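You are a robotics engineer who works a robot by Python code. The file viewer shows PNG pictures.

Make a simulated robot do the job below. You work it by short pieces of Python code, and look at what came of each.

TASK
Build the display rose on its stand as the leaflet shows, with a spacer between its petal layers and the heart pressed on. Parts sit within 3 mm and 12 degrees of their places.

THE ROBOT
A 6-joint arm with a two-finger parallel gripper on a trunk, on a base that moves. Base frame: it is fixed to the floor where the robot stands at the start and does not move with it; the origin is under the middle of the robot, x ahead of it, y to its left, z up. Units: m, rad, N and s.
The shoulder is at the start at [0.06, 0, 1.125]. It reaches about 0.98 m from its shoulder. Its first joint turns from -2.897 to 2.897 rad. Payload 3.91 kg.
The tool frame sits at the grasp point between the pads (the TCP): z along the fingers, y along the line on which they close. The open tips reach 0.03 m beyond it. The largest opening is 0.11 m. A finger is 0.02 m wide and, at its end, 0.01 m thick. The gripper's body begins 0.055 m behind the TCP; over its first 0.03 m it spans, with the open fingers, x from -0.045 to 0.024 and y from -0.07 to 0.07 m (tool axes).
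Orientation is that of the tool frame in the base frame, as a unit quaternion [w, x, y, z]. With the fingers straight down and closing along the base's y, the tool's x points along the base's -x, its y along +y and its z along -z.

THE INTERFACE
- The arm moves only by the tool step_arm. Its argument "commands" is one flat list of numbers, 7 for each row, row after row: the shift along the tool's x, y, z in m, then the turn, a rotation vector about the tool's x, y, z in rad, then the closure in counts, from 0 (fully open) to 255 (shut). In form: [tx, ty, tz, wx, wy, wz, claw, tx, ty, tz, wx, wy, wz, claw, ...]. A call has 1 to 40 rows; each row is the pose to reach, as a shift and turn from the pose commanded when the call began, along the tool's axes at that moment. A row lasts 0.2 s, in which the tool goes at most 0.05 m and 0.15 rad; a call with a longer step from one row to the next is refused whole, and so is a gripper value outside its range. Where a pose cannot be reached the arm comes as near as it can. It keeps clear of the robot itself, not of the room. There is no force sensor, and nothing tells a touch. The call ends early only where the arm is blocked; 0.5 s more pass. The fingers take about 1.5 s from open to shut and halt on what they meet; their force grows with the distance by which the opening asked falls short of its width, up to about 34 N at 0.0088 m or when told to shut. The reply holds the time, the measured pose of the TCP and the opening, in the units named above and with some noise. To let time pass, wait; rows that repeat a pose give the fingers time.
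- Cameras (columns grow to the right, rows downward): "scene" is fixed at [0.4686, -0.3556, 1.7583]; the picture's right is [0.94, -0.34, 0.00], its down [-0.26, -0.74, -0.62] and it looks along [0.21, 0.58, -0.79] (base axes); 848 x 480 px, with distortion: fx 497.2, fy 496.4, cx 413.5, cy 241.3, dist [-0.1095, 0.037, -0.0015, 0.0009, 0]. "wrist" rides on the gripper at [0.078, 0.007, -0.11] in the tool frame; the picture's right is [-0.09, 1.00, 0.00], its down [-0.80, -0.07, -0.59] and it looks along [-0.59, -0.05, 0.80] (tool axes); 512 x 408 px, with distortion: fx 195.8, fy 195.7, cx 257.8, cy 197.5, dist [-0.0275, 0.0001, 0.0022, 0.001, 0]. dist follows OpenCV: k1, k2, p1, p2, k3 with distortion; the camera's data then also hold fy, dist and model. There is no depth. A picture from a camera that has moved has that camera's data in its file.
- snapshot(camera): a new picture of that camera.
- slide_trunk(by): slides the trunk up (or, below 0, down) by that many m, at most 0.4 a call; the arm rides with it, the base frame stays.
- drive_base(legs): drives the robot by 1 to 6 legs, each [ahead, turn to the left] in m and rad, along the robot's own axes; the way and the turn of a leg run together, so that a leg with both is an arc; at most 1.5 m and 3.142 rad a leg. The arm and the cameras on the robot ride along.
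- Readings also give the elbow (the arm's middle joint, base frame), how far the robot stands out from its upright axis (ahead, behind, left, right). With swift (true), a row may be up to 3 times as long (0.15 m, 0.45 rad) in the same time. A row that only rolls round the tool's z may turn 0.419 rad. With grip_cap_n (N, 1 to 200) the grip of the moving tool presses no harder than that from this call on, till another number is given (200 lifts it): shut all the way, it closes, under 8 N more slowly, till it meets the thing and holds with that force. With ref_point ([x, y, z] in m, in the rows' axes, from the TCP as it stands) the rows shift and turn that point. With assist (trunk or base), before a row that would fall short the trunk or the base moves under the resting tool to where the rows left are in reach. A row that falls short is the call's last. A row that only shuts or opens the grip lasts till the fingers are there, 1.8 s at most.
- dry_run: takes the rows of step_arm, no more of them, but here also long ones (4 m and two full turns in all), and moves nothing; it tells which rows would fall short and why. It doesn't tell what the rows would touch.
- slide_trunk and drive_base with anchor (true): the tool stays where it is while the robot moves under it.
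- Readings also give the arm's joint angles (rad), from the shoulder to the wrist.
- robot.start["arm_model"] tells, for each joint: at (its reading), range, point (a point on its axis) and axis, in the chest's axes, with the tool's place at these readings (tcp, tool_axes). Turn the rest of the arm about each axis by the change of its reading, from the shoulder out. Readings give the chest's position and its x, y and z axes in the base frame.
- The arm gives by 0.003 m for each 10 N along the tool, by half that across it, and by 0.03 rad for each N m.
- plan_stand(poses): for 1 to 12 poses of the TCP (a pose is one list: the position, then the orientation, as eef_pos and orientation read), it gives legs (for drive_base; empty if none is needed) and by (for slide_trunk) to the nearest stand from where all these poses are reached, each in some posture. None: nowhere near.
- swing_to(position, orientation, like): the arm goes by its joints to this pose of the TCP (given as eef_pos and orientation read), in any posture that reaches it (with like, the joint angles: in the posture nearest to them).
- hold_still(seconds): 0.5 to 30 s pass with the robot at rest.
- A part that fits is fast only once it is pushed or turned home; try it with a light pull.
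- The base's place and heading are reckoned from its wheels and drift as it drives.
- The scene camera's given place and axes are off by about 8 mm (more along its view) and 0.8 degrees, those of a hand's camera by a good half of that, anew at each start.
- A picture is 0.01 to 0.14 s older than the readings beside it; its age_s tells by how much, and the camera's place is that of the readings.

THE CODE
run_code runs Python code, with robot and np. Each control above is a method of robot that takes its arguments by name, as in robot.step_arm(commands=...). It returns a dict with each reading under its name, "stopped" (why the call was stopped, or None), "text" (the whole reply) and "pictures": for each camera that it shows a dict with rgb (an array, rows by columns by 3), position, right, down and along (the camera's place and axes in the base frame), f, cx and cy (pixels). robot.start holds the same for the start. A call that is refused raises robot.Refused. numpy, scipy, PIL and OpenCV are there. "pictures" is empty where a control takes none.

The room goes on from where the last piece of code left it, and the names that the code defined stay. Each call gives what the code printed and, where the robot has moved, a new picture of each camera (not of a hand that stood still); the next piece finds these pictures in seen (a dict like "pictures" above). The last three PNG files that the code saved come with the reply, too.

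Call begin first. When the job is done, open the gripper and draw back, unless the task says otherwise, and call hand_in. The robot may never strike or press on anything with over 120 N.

Request:
begin()

```text
The code runs in /workdir/runs/start0.
time: 0.0
eef_pos: [0.4078, -0.1334, 1.0526]
orientation: [0.001, 0.0, 1.0, 0.0]
opening: 0.11
joint angles: [0.368, 0.164, 0.0, 2.265, 0.0, 0.712, -0.368]
elbow: [0.1569, -0.0388, 1.5131]
trunk travel left (down, up): [-0.55, 0.06]
robot x, y, heading: [0.0023, -0.0022, -0.001]
stands out: [0.465, 0.26, 0.263, 0.263]
chest position: [0.0006, 0.0007, 1.1234]
chest axes: [[1.0, 0.0, -0.0001], [0.0, 1.0, 0.0], [0.0001, 0.0, 1.0]]
at 0 s; pictures: scene, wrist
```

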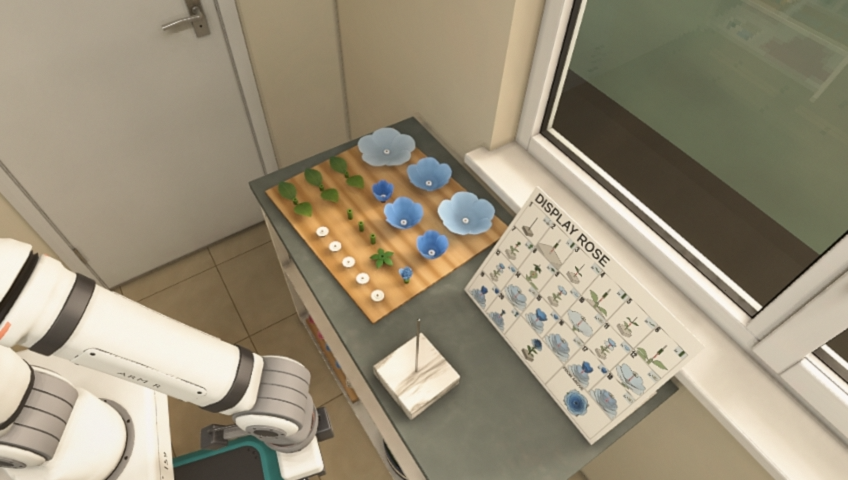

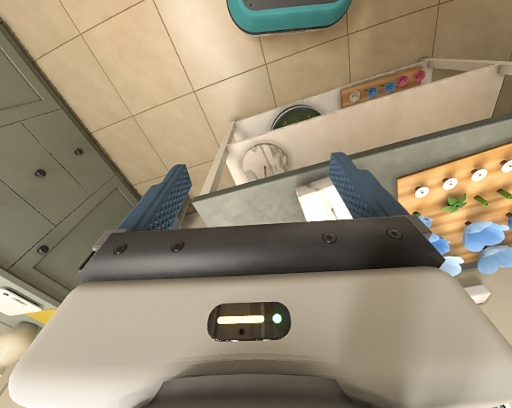

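```python
import cv2, json
from PIL import Image
s=robot.start
for k,v in s.items():
    if k!='pictures': print(k,v)
for c,p in s['pictures'].items():
    print(c,{k:v for k,v in p.items() if k!='rgb'})
im=s['pictures']['scene']['rgb']
def crop(im,box,sc,name):
    x0,y0,x1,y1=box
    a=cv2.resize(im[y0:y1,x0:x1],None,fx=sc,fy=sc,interpolation=cv2.INTER_CUBIC)
    Image.fromarray(a).save(name)
crop(im,(455,175,715,455),4,'a.png')
crop(im,(255,110,525,430),4,'b.png')
```

```text
stopped None
text time: 0.0
eef_pos: [0.4078, -0.1334, 1.0526]
orientation: [0.001, 0.0, 1.0, 0.0]
opening: 0.11
joint angles: [0.368, 0.164, 0.0, 2.265, 0.0, 0.712, -0.368]
elbow: [0.1569, -0.0388, 1.5131]
trunk travel left (down, up): [-0.55, 0.06]
robot x, y, heading: [0.0023, -0.0022, -0.001]
stands out: [0.465, 0.26, 0.263, 0.263]
chest position: [0.0006, 0.0007, 1.1234]
chest axes: [[1.0, 0.0, -0.0001], [0.0, 1.0, 0.0], [0.0001, 0.0, 1.0]]
time 0.0
eef_pos [0.4078, -0.1334, 1.0526]
orientation [0.001, 0.0, 1.0, 0.0]
opening 0.11
joint angles [0.368, 0.164, 0.0, 2.265, 0.0, 0.712, -0.368]
elbow [0.1569, -0.0388, 1.5131]
trunk travel left (down, up) [-0.55, 0.06]
robot x, y, heading [0.0023, -0.0022, -0.001]
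stands out [0.465, 0.26, 0.263, 0.263]
chest position [0.0006, 0.0007, 1.1234]
chest axes [[1.0, 0.0, -0.0001], [0.0, 1.0, 0.0], [0.0001, 0.0, 1.0]]
arm_model {'at': [0.36826, 0.16406, 0.0, 2.26596, -0.00017, 0.7114, -0.36826], 'range': [[-2.86234, 2.86234], [-1.46608, 2.05949], [0.0, 0.0], [0.03491, 2.56563], [-2.86234, 2.86234], [-2.00713, 2.00713], [-3.00197, 3.00197]], 'point': [[0.0599, 0.0, -0.1598], [0.0599, 0.0, 0.0002], [0.0782, -0.0071, 0.1185], [0.1557, -0.037, 0.3886], [0.2545, -0.0751, 0.3236], [0.4078, -0.1342, 0.1331], [0.4078, -0.1343, 0.0631]], 'axis': [[0.0001, 0.0, -1.0], [0.36, 0.933, 0.0], [0.0, 0.0, 0.0], [0.36, 0.933, 0.0], [0.6093, -0.2351, -0.7573], [0.3599, 0.933, 0.0], [0.0001, -0.0001, -1.0]], 'slides': [False, False, False, False, False, False, False], 'tcp': [0.4078, -0.1343, -0.0719], 'tool_axes': [[-1.0, 0.0, -0.0001], [0.0, 1.0, -0.0001], [0.0001, -0.0001, -1.0]]}
scene {'position': array([ 0.4686, -0.3556,  1.7583]), 'right': array([ 0.9417, -0.3365,  0.    ]), 'down': array([-0.2644, -0.74  , -0.6185]), 'along': array([ 0.2081,  0.5824, -0.7858]), 'f': 497.2, 'cx': 413.5, 'cy': 241.3, 'fy': 496.4, 'dist': array([-0.1095,  0.037 , -0.0015,  0.0009,  0.    ]), 'model': 'radial', 'age_s': 0.115}
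wrist {'position': array([ 0.3292, -0.1274,  1.1625]), 'right': array([8.780e-02, 9.961e-01, 9.000e-04]), 'down': array([ 0.8007, -0.0712,  0.5948]), 'along': array([ 0.5926, -0.0516, -0.8038]), 'f': 195.8, 'cx': 257.8, 'cy': 197.5, 'fy': 195.7, 'dist': array([-0.0275,  0.0001,  0.0022,  0.001 ,  0.    ]), 'model': 'radial', 'age_s': 0.043}
at 0 s; pictures: a.png, b.png
```

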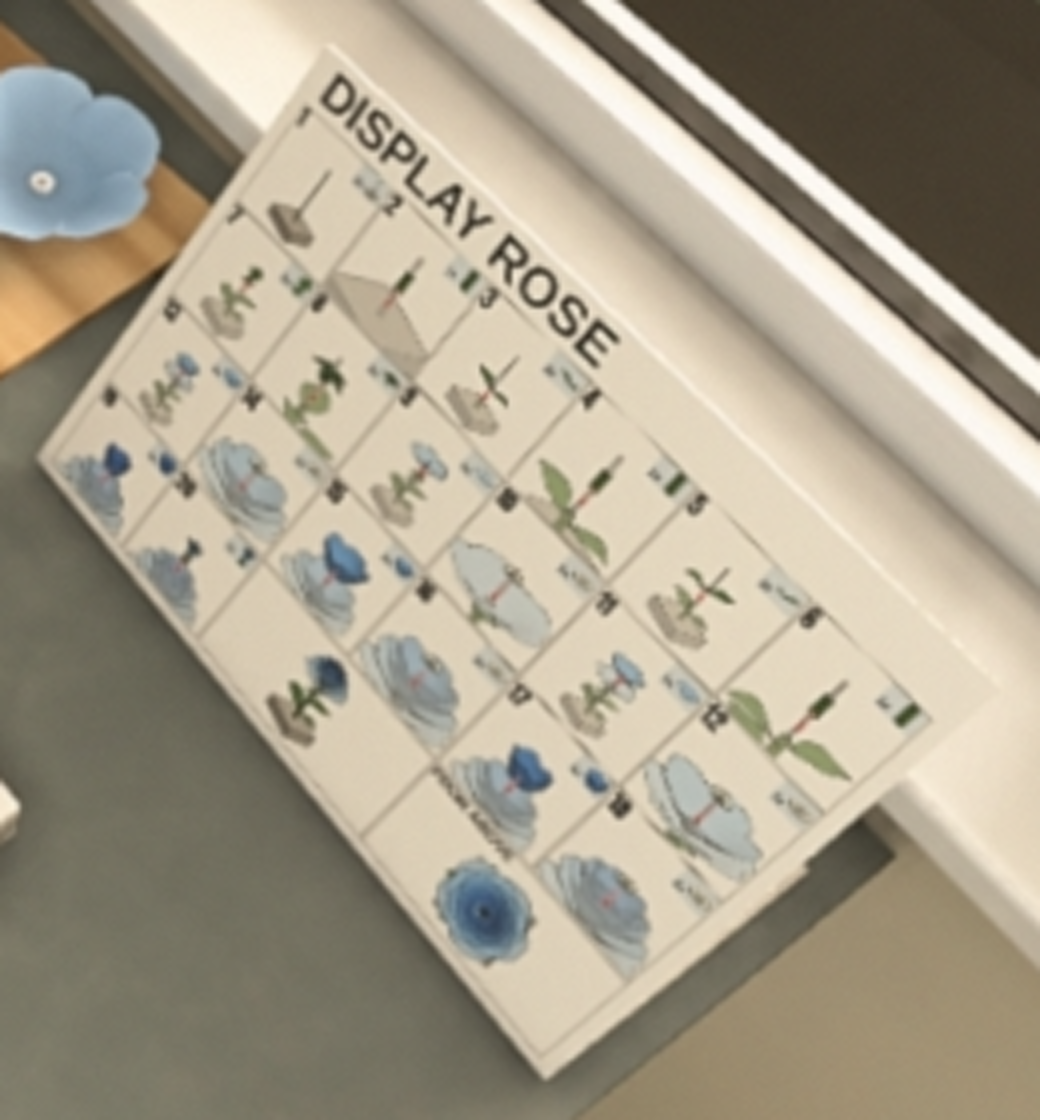

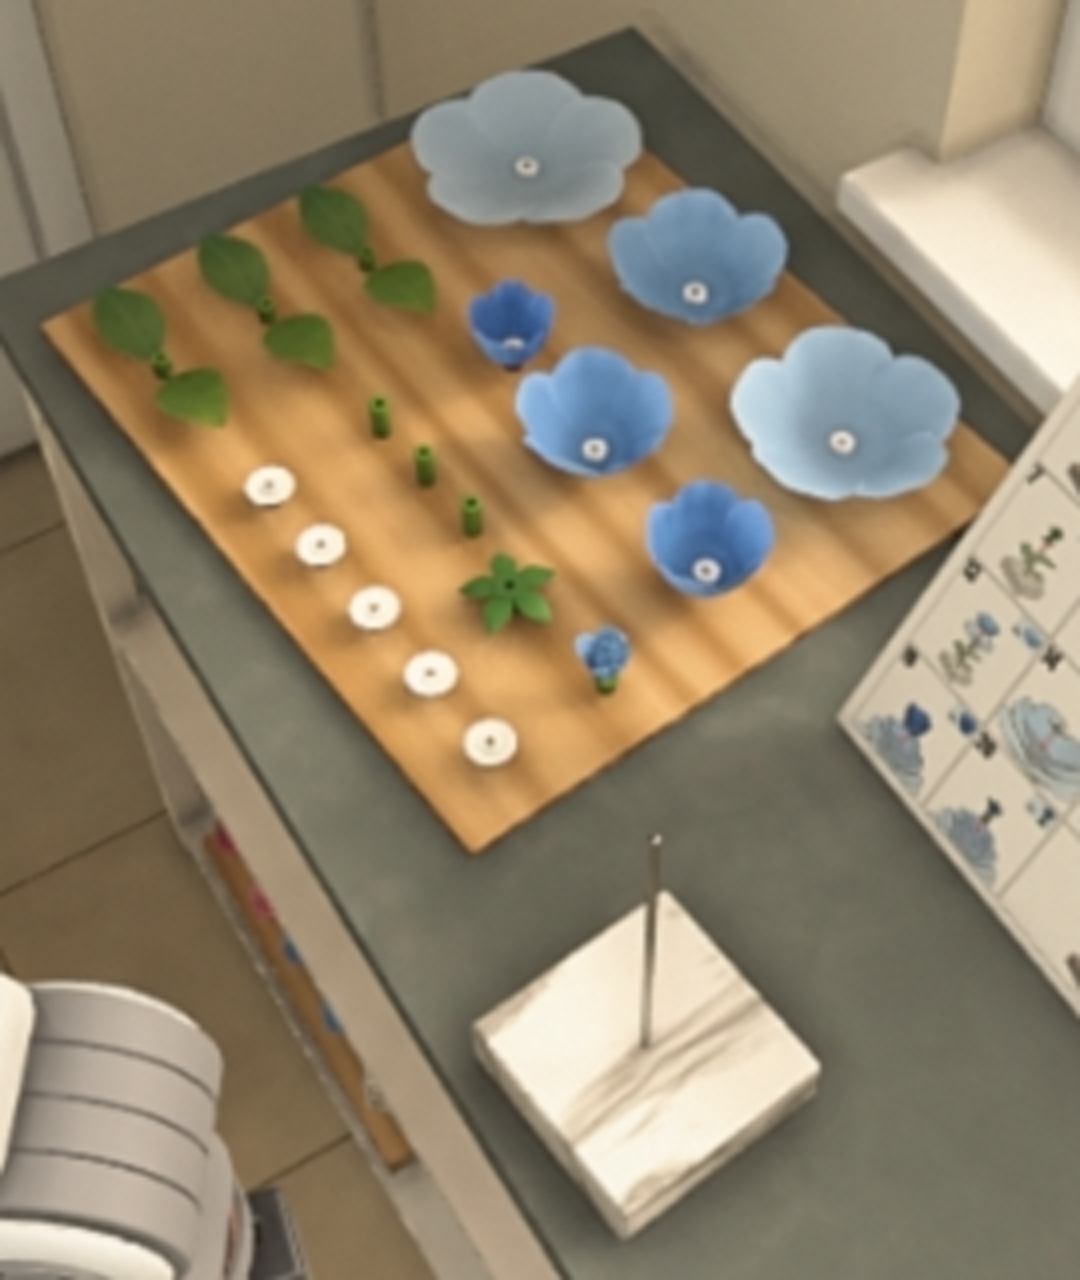

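```python
from scipy.spatial.transform import Rotation as Rot
from scipy.optimize import least_squares
def KD(p):
    return np.array([[p['f'],0,p['cx']],[0,p['fy'],p['cy']],[0,0,1.]]),np.array(p['dist'],float)
def Rc(p):
    R=np.array([p['right'],p['down'],p['along']],float).T
    u,_,vt=np.linalg.svd(R); return u@vt
def ray(p,uv):
    K,D=KD(p)
    n=cv2.undistortPointsIter(np.array([[uv]],float),K,D,None,None,(3,50,1e-9))[0,0]
    d=Rc(p)@np.array([n[0],n[1],1]); return np.array(p['position'],float),d/np.linalg.norm(d)
def proj(p,X):
    K,D=KD(p); X=np.atleast_2d(X).astype(float)
    Xc=(X-p['position'])@Rc(p)
    return cv2.projectPoints(Xc,np.zeros(3),np.zeros(3),K,D)[0][:,0,:]
def onz(p,uv,z):
    o,d=ray(p,uv); return o+d*(z-o[2])/d[2]
def tri(obs):
    A=np.zeros((3,3));b=np.zeros(3);rs=[ray(p,uv) for p,uv in obs]
    for o,d in rs:
        M=np.eye(3)-np.outer(d,d);A+=M;b+=M@o
    X=np.linalg.solve(A,b)
    return X,[round(float(np.linalg.norm(np.cross(X-o,d))),4) for o,d in rs]
np.set_printoptions(precision=4,suppress=True,linewidth=150)
S0=s['pictures']['scene'];W0=s['pictures']['wrist']
for a,b in zip([(377.5,295.5),(362.5,278.5),(348.5,262),(335,246)],[(422,192),(450,184),(479,175),(507,166)]):
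    print(tri([(S0,a),(W0,b)]))
print(tri([(S0,(373.5,323)),(W0,(397,178))]))
crop(W0['rgb'],(190,40,512,300),4,'a.png')
```

```text
(array([0.5927, 0.211 , 0.8253]), [0.0078, 0.0078])
(array([0.5754, 0.2648, 0.8251]), [0.0089, 0.0089])
(array([0.5592, 0.3228, 0.8207]), [0.0097, 0.0097])
(array([0.5436, 0.3823, 0.8148]), [0.012, 0.012])
(array([0.5655, 0.1588, 0.8063]), [0.0074, 0.0074])
at 0 s; pictures: a.png
```

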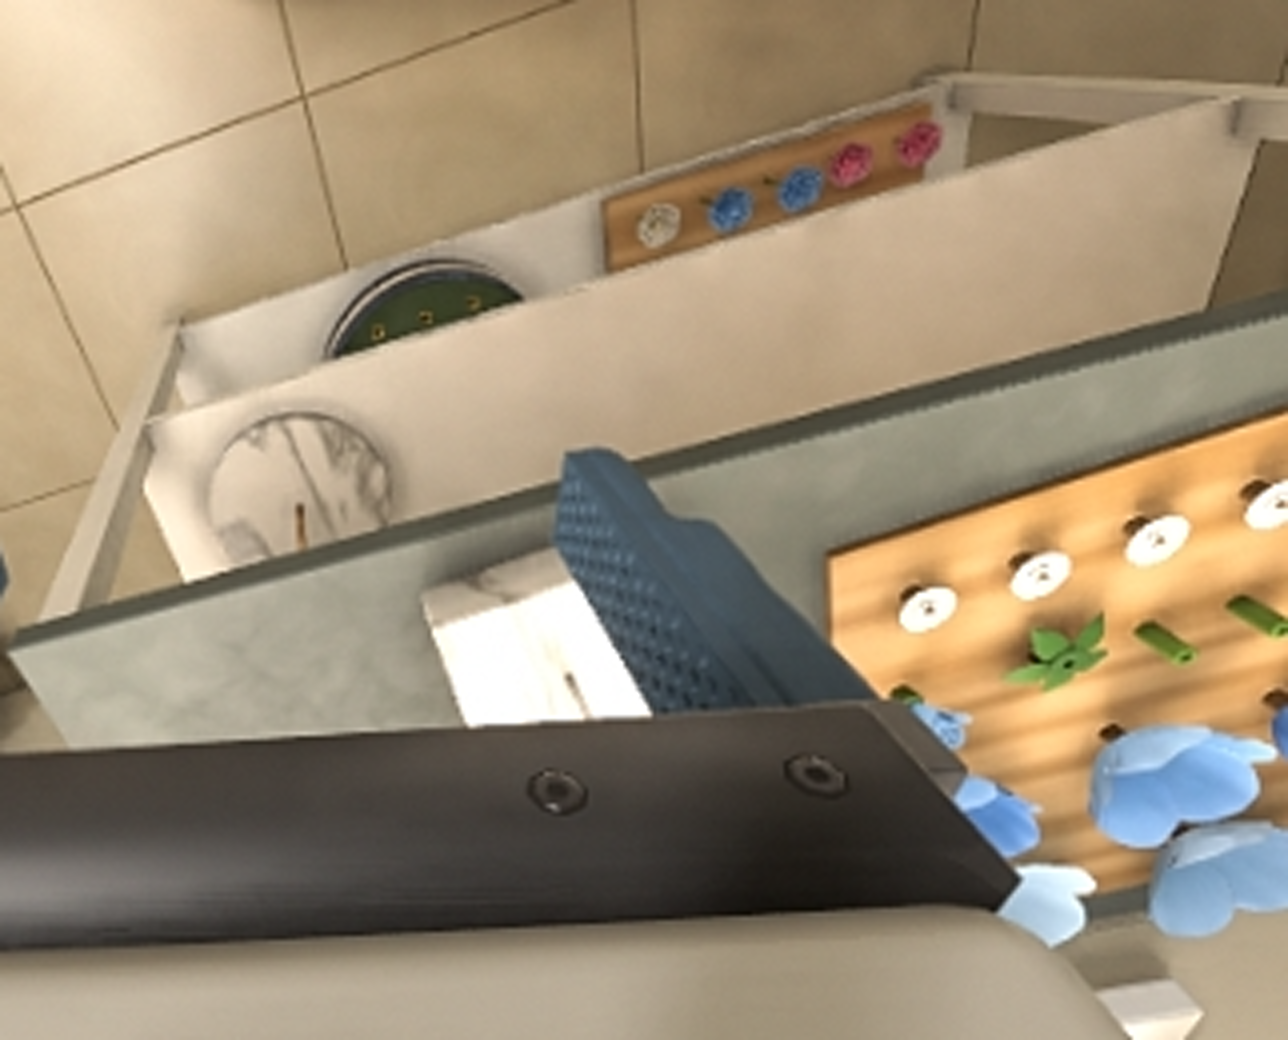

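```python
for n,uv,z in [('tbl FL',(250,184),.8),('tbl BL',(413,117),.8),('tbl BR',(678,388),.8),('tbl front',(428,478),.8),
 ('board a',(373.5,323),.806),('board b',(266,191),.806),('board c',(507,226),.806),
 ('stand',(416.5,372),.83),('st c1',(373.5,367),.83),('st c2',(421,333),.83),('st c3',(460,377),.83),('st c4',(411,414),.83),
 ('leaf BL',(465,289),.8),('leaf BR',(591,444),.8),('leaf TL',(538,186),1.0),('leaf TR',(704,347),1.0),('leaf TL',(538,186),1.1),('leaf TR',(704,347),1.1),
 ('P1',(386.5,151.5),.835),('P2',(465.5,220.5),.835),('P3',(428.5,183),.835),('P4',(403.5,222),.835),('P5',(431.5,252.5),.835),('P6',(383.5,196),.835),
 ('calyx',(382.5,256),.83),('heart',(406,281),.81),('L1',(295.5,201),.82),('L2',(321.5,187),.82),('L3',(346.5,175),.82)]:
    print(n,onz(S0,uv,z))
for z in (.95,.97,1.0,1.02):print(onz(S0,(419,319.5),z))
```

```text
tbl FL [0.3679 0.6933 0.8   ]
tbl BL [0.8849 0.8142 0.8   ]
tbl BR [ 1.1038 -0.1899  0.8   ]
tbl front [ 0.5624 -0.1707  0.8   ]
board a [0.5633 0.1669 0.806 ]
board b [0.4062 0.6448 0.806 ]
board c [0.9579 0.3173 0.806 ]
stand [0.6089 0.0194 0.83  ]
st c1 [0.5316 0.0581 0.83  ]
st c2 [0.6472 0.0979 0.83  ]
st c3 [ 0.6859 -0.0196  0.83  ]
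st c4 [ 0.5701 -0.0571  0.83  ]
leaf BL [0.7864 0.1842 0.8   ]
leaf BR [ 0.8744 -0.2218  0.8   ]
leaf TL [0.9716 0.2588 1.    ]
leaf TR [ 1.0612 -0.1802  1.    ]
leaf TL [0.9053 0.1778 1.1   ]
leaf TR [ 0.983  -0.2033  1.1   ]
P1 [0.7493 0.652  0.835 ]
P2 [0.8547 0.347  0.835 ]
P3 [0.8151 0.498  0.835 ]
P4 [0.7103 0.3934 0.835 ]
P5 [0.7413 0.2834 0.835 ]
P6 [0.6906 0.493  0.835 ]
calyx [0.632  0.3157 0.83  ]
heart [0.6647 0.2441 0.81  ]
L1 [0.4744 0.5674 0.82  ]
L2 [0.5496 0.5938 0.82  ]
L3 [0.6236 0.615  0.82  ]
[0.6303 0.0668 0.95  ]
[0.6263 0.0563 0.97  ]
[0.6203 0.0407 1.    ]
[0.6163 0.0302 1.02  ]
at 0 s; pictures: none, as the robot has not moved
```

```python
import time
def q2R(q): return Rot.from_quat([q[1],q[2],q[3],q[0]]).as_matrix()
def R2q(R):
    q=Rot.from_matrix(R).as_quat(); return [float(q[3]),float(q[0]),float(q[1]),float(q[2])]
class St: pass
st=St(); st.P=np.array(s['eef_pos']); st.R=q2R(s['orientation']); st.g=0; st.last=s
def toolR(az,tilt,flip=False):
    # az: horizontal direction the fingers lean to (deg); tilt from straight down (deg); camera on the near/lower side unless flip
    R=Rot.from_euler('z',az,degrees=True).as_matrix()@Rot.from_euler('y',-tilt,degrees=True).as_matrix()@np.diag([-1.,1,-1])
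    if flip: R=R@np.diag([-1.,-1,1])
    return R
def rows_to(wps,v=0.03,w=0.1,g=None):
    rows=[];P,R=st.P,st.R
    g=st.g if g is None else g
    for P1,R1 in wps:
        P1=np.array(P1,float); R1=R if R1 is None else R1
        rv=Rot.from_matrix(R.T@R1).as_rotvec()
        n=max(1,int(np.ceil(np.linalg.norm(P1-P)/v)),int(np.ceil(np.linalg.norm(rv)/w)))
        for i in range(1,n+1):
            rows.append((P+(P1-P)*i/n,R@Rot.from_rotvec(rv*i/n).as_matrix(),g))
        P,R=P1,R1
    return rows
def flat(rows):
    c=[]
    for P,R,g in rows:
        c+=list(st.R.T@(P-st.P))+list(Rot.from_matrix(st.R.T@R).as_rotvec())+[g]
    return [float(x) for x in c]
def run(rows,quiet=False,**kw):
    for i in range(0,len(rows),40):
        ch=rows[i:i+40]
        r=robot.step_arm(commands=flat(ch),**kw)
        st.P,st.R,st.g=ch[-1]; st.last=r
        e=np.array(r['eef_pos'])-st.P; er=Rot.from_matrix(q2R(r['orientation'])@st.R.T).as_rotvec()
        if r['stopped']:
            print('STOPPED',r['stopped'],r['text']); st.P=np.array(r['eef_pos']); st.R=q2R(r['orientation']); raise RuntimeError('stopped')
    if not quiet: print('t',r['time'],'pos',r['eef_pos'],'err mm',(e*1000).round(1),'deg',np.degrees(er).round(2),'open',r['opening'],'q',r['joint angles'])
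    return r
def go(P=None,R=None,v=0.03,w=0.1,g=None,**kw):
    return run(rows_to([(st.P if P is None else P,R)],v,w,g),**kw)
def dry(wps):
    r=robot.dry_run(commands=flat([(np.array(P,float),R,st.g) for P,R in wps])); print(r['text']); return r
shots=[]
def snap(cam='wrist'):
    r=robot.snapshot(camera=cam); p=dict(r['pictures'][cam]); 
    p['P']=np.array(r.get('eef_pos',st.last['eef_pos'])); p['R']=q2R(r.get('orientation',st.last['orientation'])); p['cP']=st.P.copy(); p['cR']=st.R.copy(); p['cam']=cam; p['open']=r.get('opening')
    p['id']=len(shots); shots.append(p); return p
r=go([0.41,-0.13,1.22],toolR(0,0))
print(r.keys(), r['pictures'].keys())
r=go([0.52,0.05,1.22],toolR(12,15))
for i in range(4):
    p=snap(); print(p['P'],R2q(p['R']),p['position'],(p['position']-p['P'])@p['R'])
```

```text
t 1.6 pos [0.41, -0.1312, 1.2208] err mm [ 0.  -1.2  0.8] deg [ 0.   -0.11  0.  ] open 0.11 q [0.361, -0.058, 0.0, 2.002, 0.0, 1.196, -0.361]
dict_keys(['stopped', 'text', 'time', 'eef_pos', 'orientation', 'opening', 'joint angles', 'elbow', "joints allow a turn about the tool's z of", 'trunk travel left (down, up)', 'robot x, y, heading', 'stands out', 'chest position', 'chest axes', 'pictures']) dict_keys([])
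t 3.6 pos [0.5199, 0.0506, 1.2184] err mm [-0.1  0.6 -1.6] deg [-0.07  0.21 -0.2 ] open 0.11 q [-0.098, 0.04, 0.0, 1.922, 0.033, 0.923, -0.124]
[0.5199 0.0506 1.2184] [0.1279279968009991, -0.10194262245079615, 0.9864447878327037, 0.012992687175101469] [0.417  0.0355 1.305 ] [ 0.0783  0.0062 -0.1102]
[0.5199 0.0506 1.2184] [0.1279279968009991, -0.10194262245079615, 0.9864447878327037, 0.012992687175101469] [0.417  0.0355 1.305 ] [ 0.0783  0.0062 -0.1102]
[0.5199 0.0506 1.2184] [0.1279279968009991, -0.10194262245079615, 0.9864447878327037, 0.012992687175101469] [0.417  0.0355 1.305 ] [ 0.0783  0.0062 -0.1102]
[0.5199 0.0506 1.2184] [0.1279279968009991, -0.10194262245079615, 0.9864447878327037, 0.012992687175101469] [0.417  0.0355 1.305 ] [ 0.0783  0.0062 -0.1102]
at 4 s; pictures: scene, wrist
```

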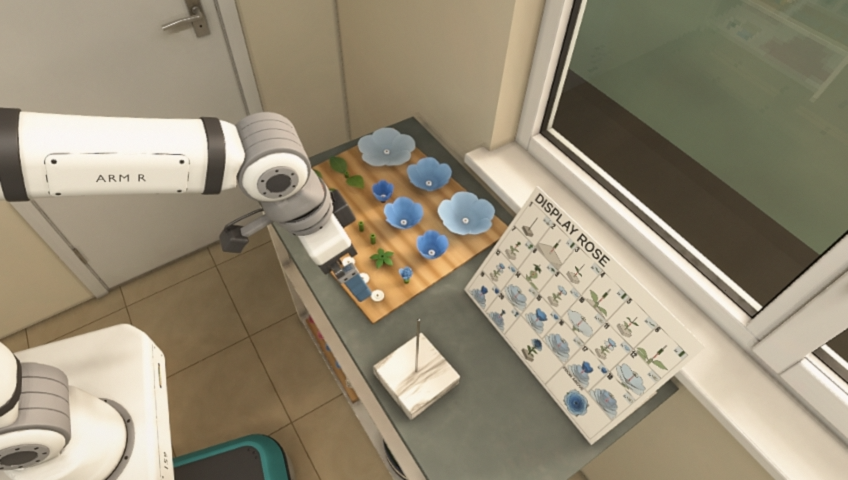

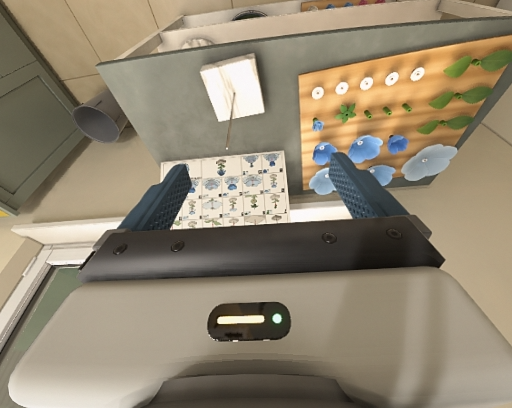

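```python
W1=shots[-1]
print(robot.snapshot(camera='wrist').keys())
print('rod top',tri([(S0,(419,319.5)),(W1,(227,149))]))
print('rod base',tri([(S0,(416.5,372)),(W1,(234,93))]))
print('leaf BL',tri([(S0,(465,289)),(W1,(284.5,151))]))
print('leaf BR',tri([(S0,(591,444)),(W1,(160,163))]))
print('board a',tri([(S0,(373.5,323)),(W1,(299,75))]))
r=go([0.74,-0.02,1.2],toolR(12,35))
a=snap()
Image.fromarray(cv2.resize(a['rgb'][::-1,::-1][170:],None,fx=3,fy=3,interpolation=cv2.INTER_CUBIC)).save('a.png')
```

```text
dict_keys(['stopped', 'text', 'taken', 'pictures'])
rod top (array([0.6111, 0.0149, 1.052 ]), [0.0017, 0.0017])
rod base (array([0.6089, 0.0136, 0.8502]), [0.0037, 0.0037])
leaf BL (array([0.7793, 0.172 , 0.8225]), [0.0005, 0.0005])
leaf BR (array([ 0.8717, -0.2216,  0.8132]), [0.0033, 0.0033])
board a (array([0.5621, 0.1522, 0.8359]), [0.0023, 0.0023])
t 5.8 pos [0.7415, -0.0225, 1.1994] err mm [ 1.5 -2.5 -0.6] deg [ 0.02 -0.01  0.17] open 0.11 q [0.082, 0.454, 0.0, 1.492, 0.288, 0.625, -0.478]
at 6 s; pictures: scene, wrist, a.png
```

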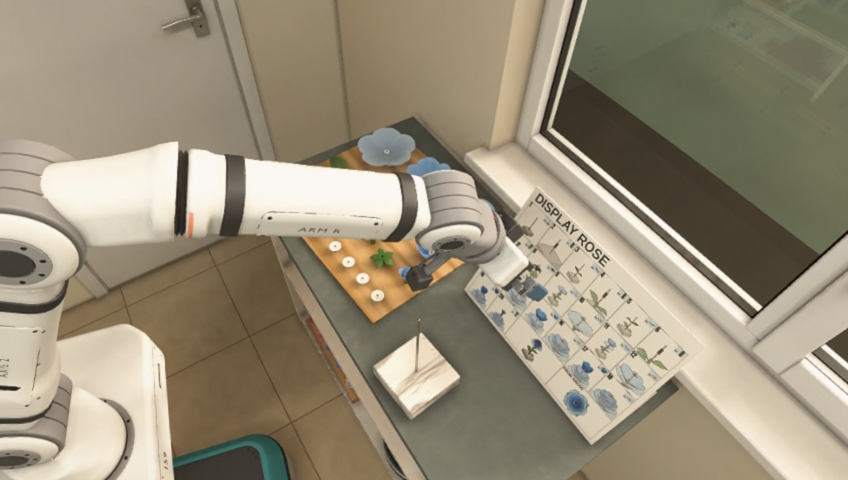

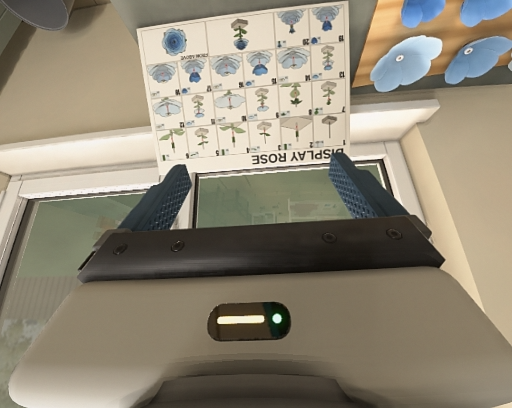

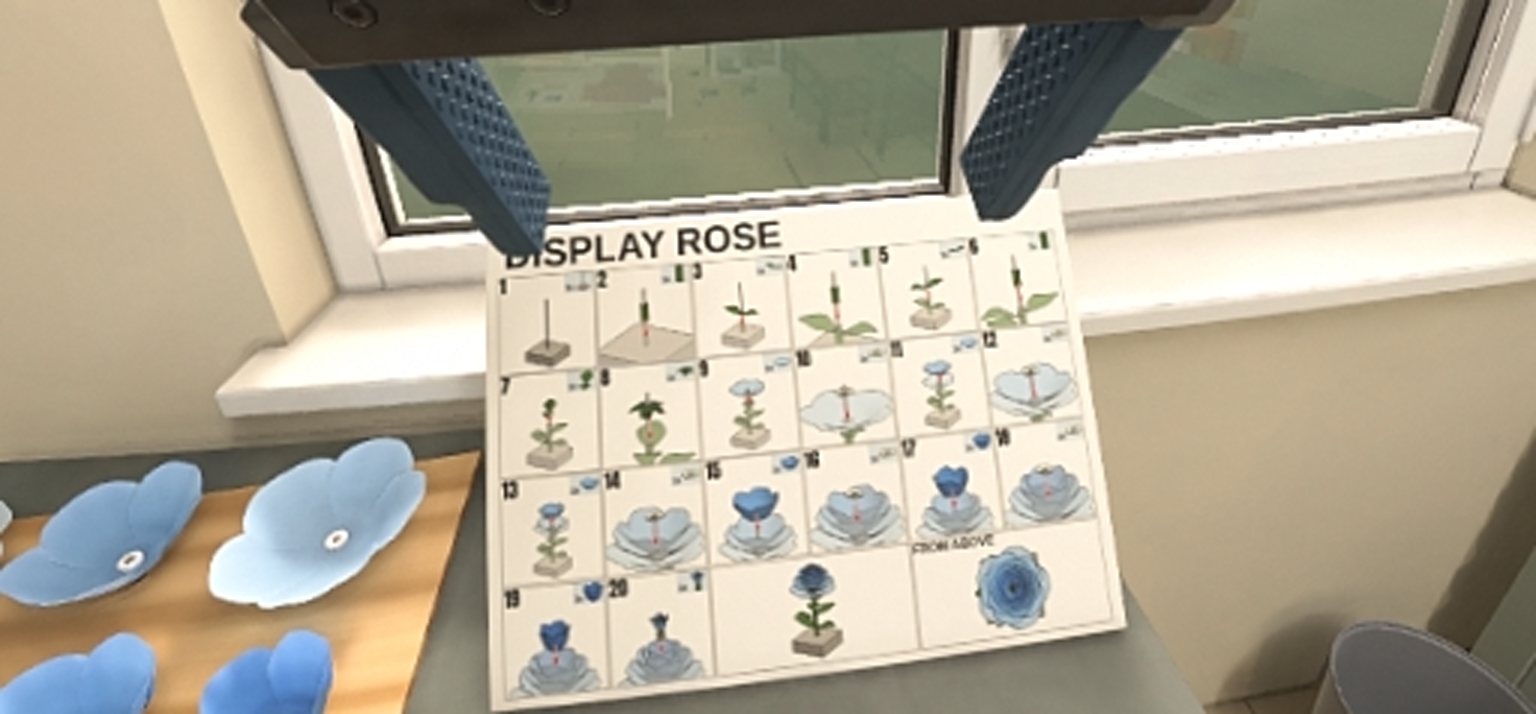

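```python
def rot2(u,v,sc=3,y0=170): return (511-((u+.5)/sc-.5), 407-((v+.5)/sc-.5+y0))
a=shots[-1]
BL=tri([(S0,(465,289)),(W1,(284.5,151)),(a,rot2(492,710))]);BR=tri([(S0,(591,444)),(W1,(160,163)),(a,rot2(1126,628))])
TR=tri([(S0,(704,347)),(a,rot2(1057,188))]);TL=tri([(S0,(538,186)),(a,rot2(487,232))])
print(BL,BR,TR,TL,sep='\n')
BL,BR,TR,TL=BL[0],BR[0],TR[0],TL[0]
ex=(BR-BL);print(np.linalg.norm(ex));ex/=np.linalg.norm(ex)
ey=(TR-BR+TL-BL)/2;print(np.linalg.norm(ey));ey-=ex*(ey@ex);ey/=np.linalg.norm(ey)
nn=np.cross(ex,ey);print(ex,ey,nn)
```

```text
(array([0.7861, 0.1725, 0.8146]), [0.0057, 0.0022, 0.0075])
(array([ 0.8754, -0.2204,  0.8099]), [0.0054, 0.0023, 0.0044])
(array([ 1.0216, -0.1913,  1.052 ]), [0.0011, 0.0011])
(array([0.9343, 0.2071, 1.057 ]), [0.0048, 0.0048])
0.40296435890221804
0.28520088796984866
[ 0.2216 -0.9751 -0.0116] [0.5169 0.1074 0.8493] [-0.8269 -0.1942  0.5278]
at 6 s; pictures: none, as the robot has not moved
```

```python
Rl=toolR(12.8,25); camT=np.array([0.078,0.007,-0.11])
def leafpose(u,v,d=0.195):
    C=BL+ex*u+ey*v+nn*d
    return C-Rl@camT
def rect(p,u0,u1,v0,v1,res=0.0002):
    us=np.arange(u0,u1,res);vs=np.arange(v1,v0,-res)
    U,V=np.meshgrid(us,vs);X=BL+U[...,None]*ex+V[...,None]*ey
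    uv=proj(p,X.reshape(-1,3)).reshape(U.shape+(2,)).astype(np.float32)
    return cv2.remap(p['rgb'],uv[...,0],uv[...,1],cv2.INTER_LANCZOS4)
L={}
for k,(u,v) in enumerate([(0.07,0.26),(0.2,0.26),(0.33,0.26)]):
    P=leafpose(u,v); print(P,((P+Rl[:,2]*.03)-BL)@nn)
    go(P,Rl); L[k]=snap()
    Image.fromarray(rect(L[k],u-0.11,u+0.11,0.11,0.28,0.00018)).save('abc'[k]+'.png')
```

```text
[0.8906 0.1135 1.0708] 0.03517727853862965
t 7.8 pos [0.8907, 0.1112, 1.0697] err mm [ 0.1 -2.3 -1.1] deg [-0.05  0.25  0.01] open 0.11 q [-0.124, 1.15, 0.0, 0.518, 0.049, 1.044, -0.115]
[ 0.9194 -0.0133  1.0693] 0.03517727853862979
t 9.0 pos [0.9055, 0.0359, 1.0687] err mm [-13.9  49.2  -0.6] deg [-0.06  0.11  0.13] open 0.11 q [-0.023, 1.285, 0.0, 0.246, 0.093, 1.185, -0.218]
[ 0.9482 -0.1401  1.0678] 0.035177278538629765
t 9.6 pos [0.908, 0.0294, 1.069] err mm [-40.2 169.5   1.2] deg [-0.06  0.11  0.13] open 0.11 q [-0.01, 1.318, 0.0, 0.182, 0.096, 1.218, -0.227]
at 10 s; pictures: scene, wrist, a.png, b.png, c.png
```

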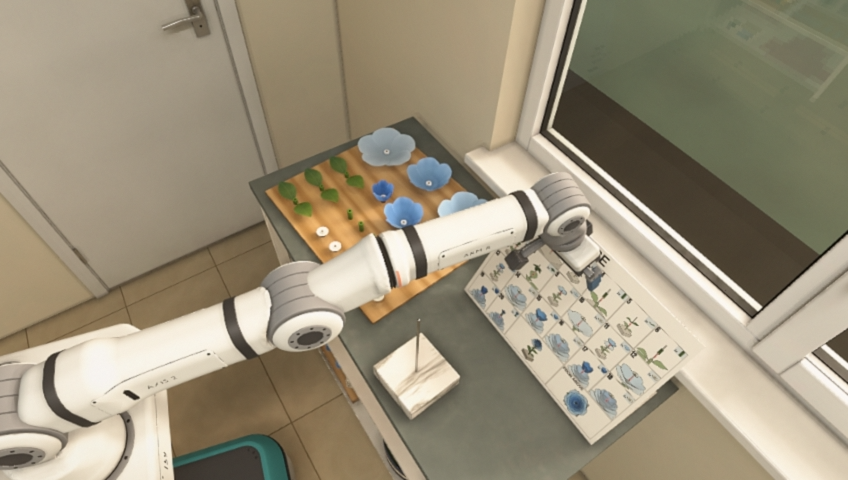

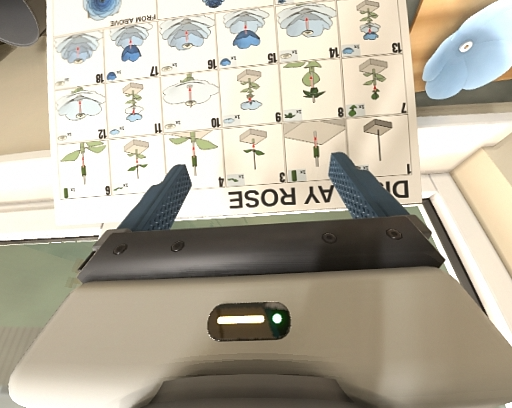

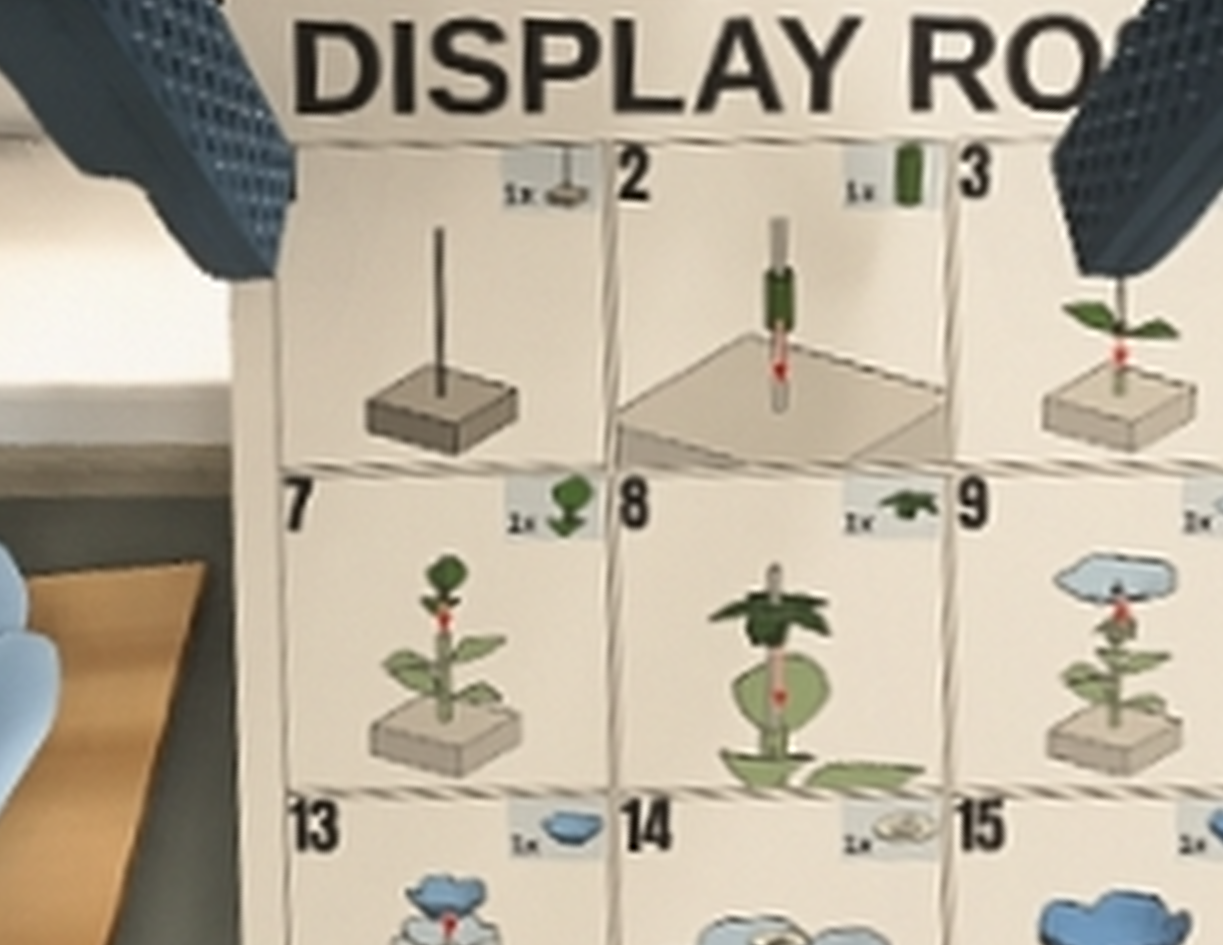

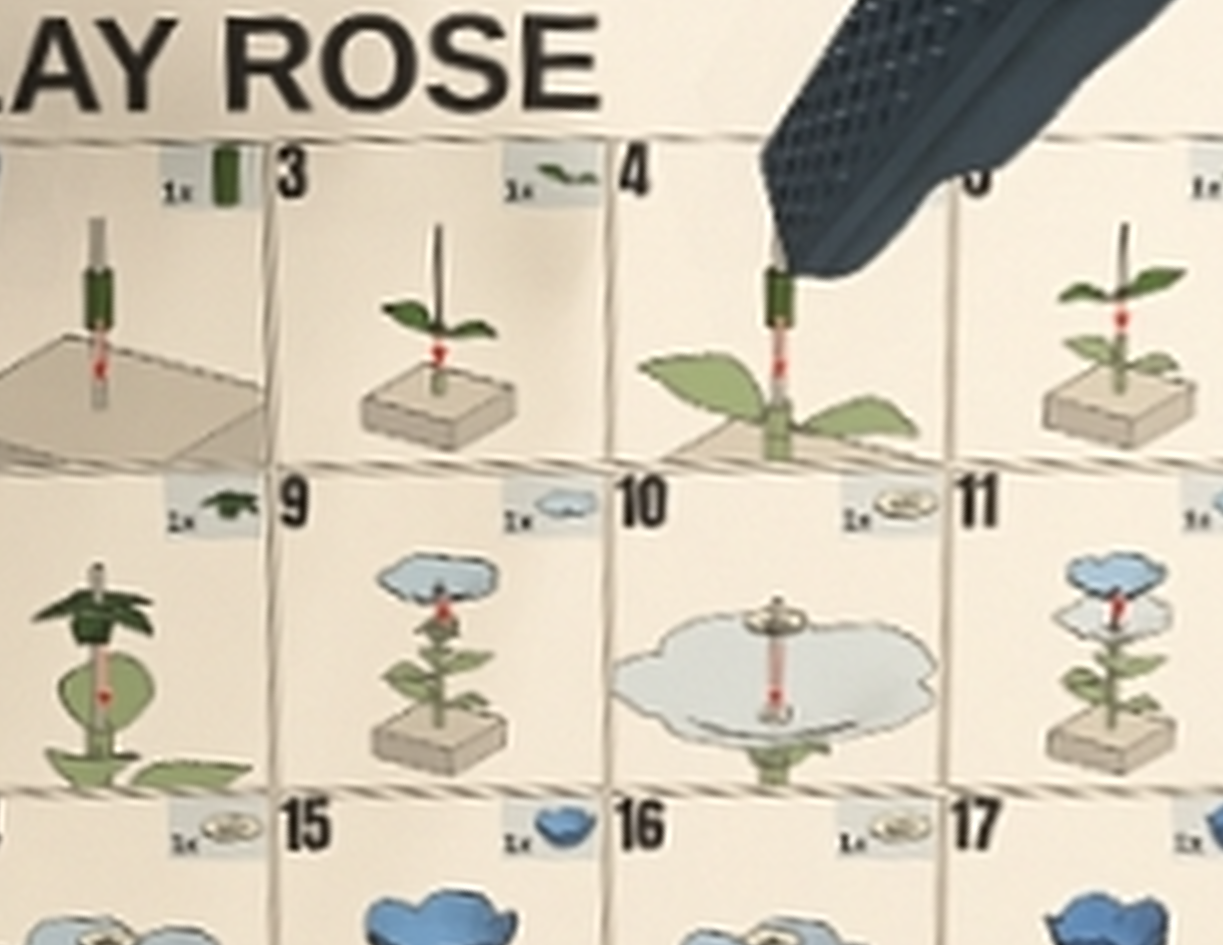

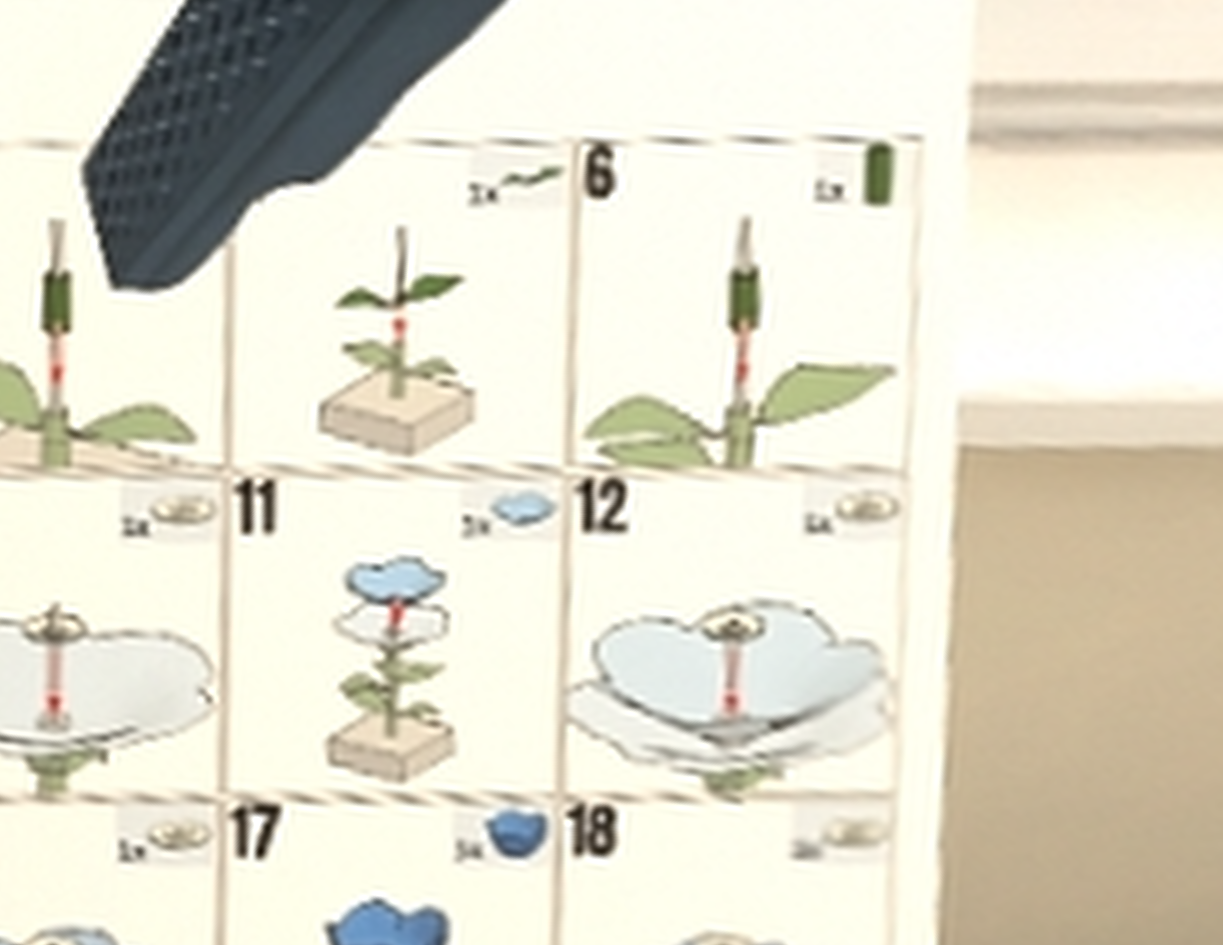

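```python
print(st.last['text'])
def sync():
    st.P=np.array(st.last['eef_pos']); st.R=q2R(st.last['orientation'])
st.P=np.array(st.last['eef_pos'])+np.array([-0.0003,0.002,0.0007])
def run(rows,quiet=False,tol=0.008,**kw):
    for i in range(0,len(rows),40):
        ch=rows[i:i+40]
        r=robot.step_arm(commands=flat(ch),**kw)
        st.P,st.R,st.g=ch[-1]; st.last=r
        e=np.array(r['eef_pos'])-st.P; er=Rot.from_matrix(q2R(r['orientation'])@st.R.T).as_rotvec()
        if r['stopped'] or np.linalg.norm(e)>tol or np.linalg.norm(er)>0.05:
            print('STOPPED/SHORT',r['stopped'],e,er,r['text']); sync(); raise RuntimeError('stopped')
    if not quiet: print('t',r['time'],'pos',r['eef_pos'],'err mm',(e*1000).round(1),'deg',np.degrees(er).round(2),'open',r['opening'],'q',r['joint angles'])
    return r
for k,(u,v) in enumerate([(0.07,0.135),(0.2,0.135),(0.33,0.135)]):
    P=leafpose(u,v); print(P,((P+Rl[:,2]*.03)-BL)@nn)
    go(P,Rl); L[k+3]=snap()
    Image.fromarray(rect(L[k+3],u-0.11,u+0.11,-0.005,0.15,0.00018)).save('abc'[k]+'.png')
```

```text
time: 9.6
eef_pos: [0.908, 0.0294, 1.069]
orientation: [0.214, -0.11, 0.97, 0.024]
opening: 0.11
joint angles: [-0.01, 1.318, 0.0, 0.182, 0.096, 1.218, -0.227]
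elbow: [0.456, 0.0045, 1.1902]
out of reach, approached as far as the arm can: row 1 (row 1: the arm is stretched; short by 0.018 m and 0.0 rad)
joints allow a turn about the tool's z of: [3.142, -2.793]
trunk travel left (down, up): [-0.55, 0.06]
robot x, y, heading: [0.0023, -0.0022, -0.001]
stands out: [0.942, 0.26, 0.263, 0.263]
chest position: [-0.0003, 0.0009, 1.1265]
chest axes: [[1.0, 0.0, 0.0], [0.0, 1.0, -0.0004], [0.0, 0.0004, 1.0]]
[0.826  0.1    0.9646] 0.03517727853862959
t 11.2 pos [0.8261, 0.0963, 0.9648] err mm [ 0.1 -3.7  0.2] deg [-0.02  0.    0.02] open 0.11 q [-0.115, 0.977, 0.0, 1.157, 0.084, 0.574, -0.171]
[ 0.8548 -0.0267  0.9631] 0.035177278538629723
t 12.7 pos [0.8552, -0.0315, 0.9637] err mm [ 0.4 -4.8  0.6] deg [0.06 0.12 0.16] open 0.11 q [0.072, 1.056, 0.0, 1.0, 0.199, 0.679, -0.426]
[ 0.8836 -0.1535  0.9616] 0.035177278538629696
t 14.1 pos [0.8834, -0.1559, 0.9605] err mm [-0.2 -2.4 -1.1] deg [0.06 0.12 0.16] open 0.11 q [0.234, 1.264, 0.0, 0.572, 0.237, 0.925, -0.567]
at 14 s; pictures: scene, wrist, a.png, b.png, c.png
```

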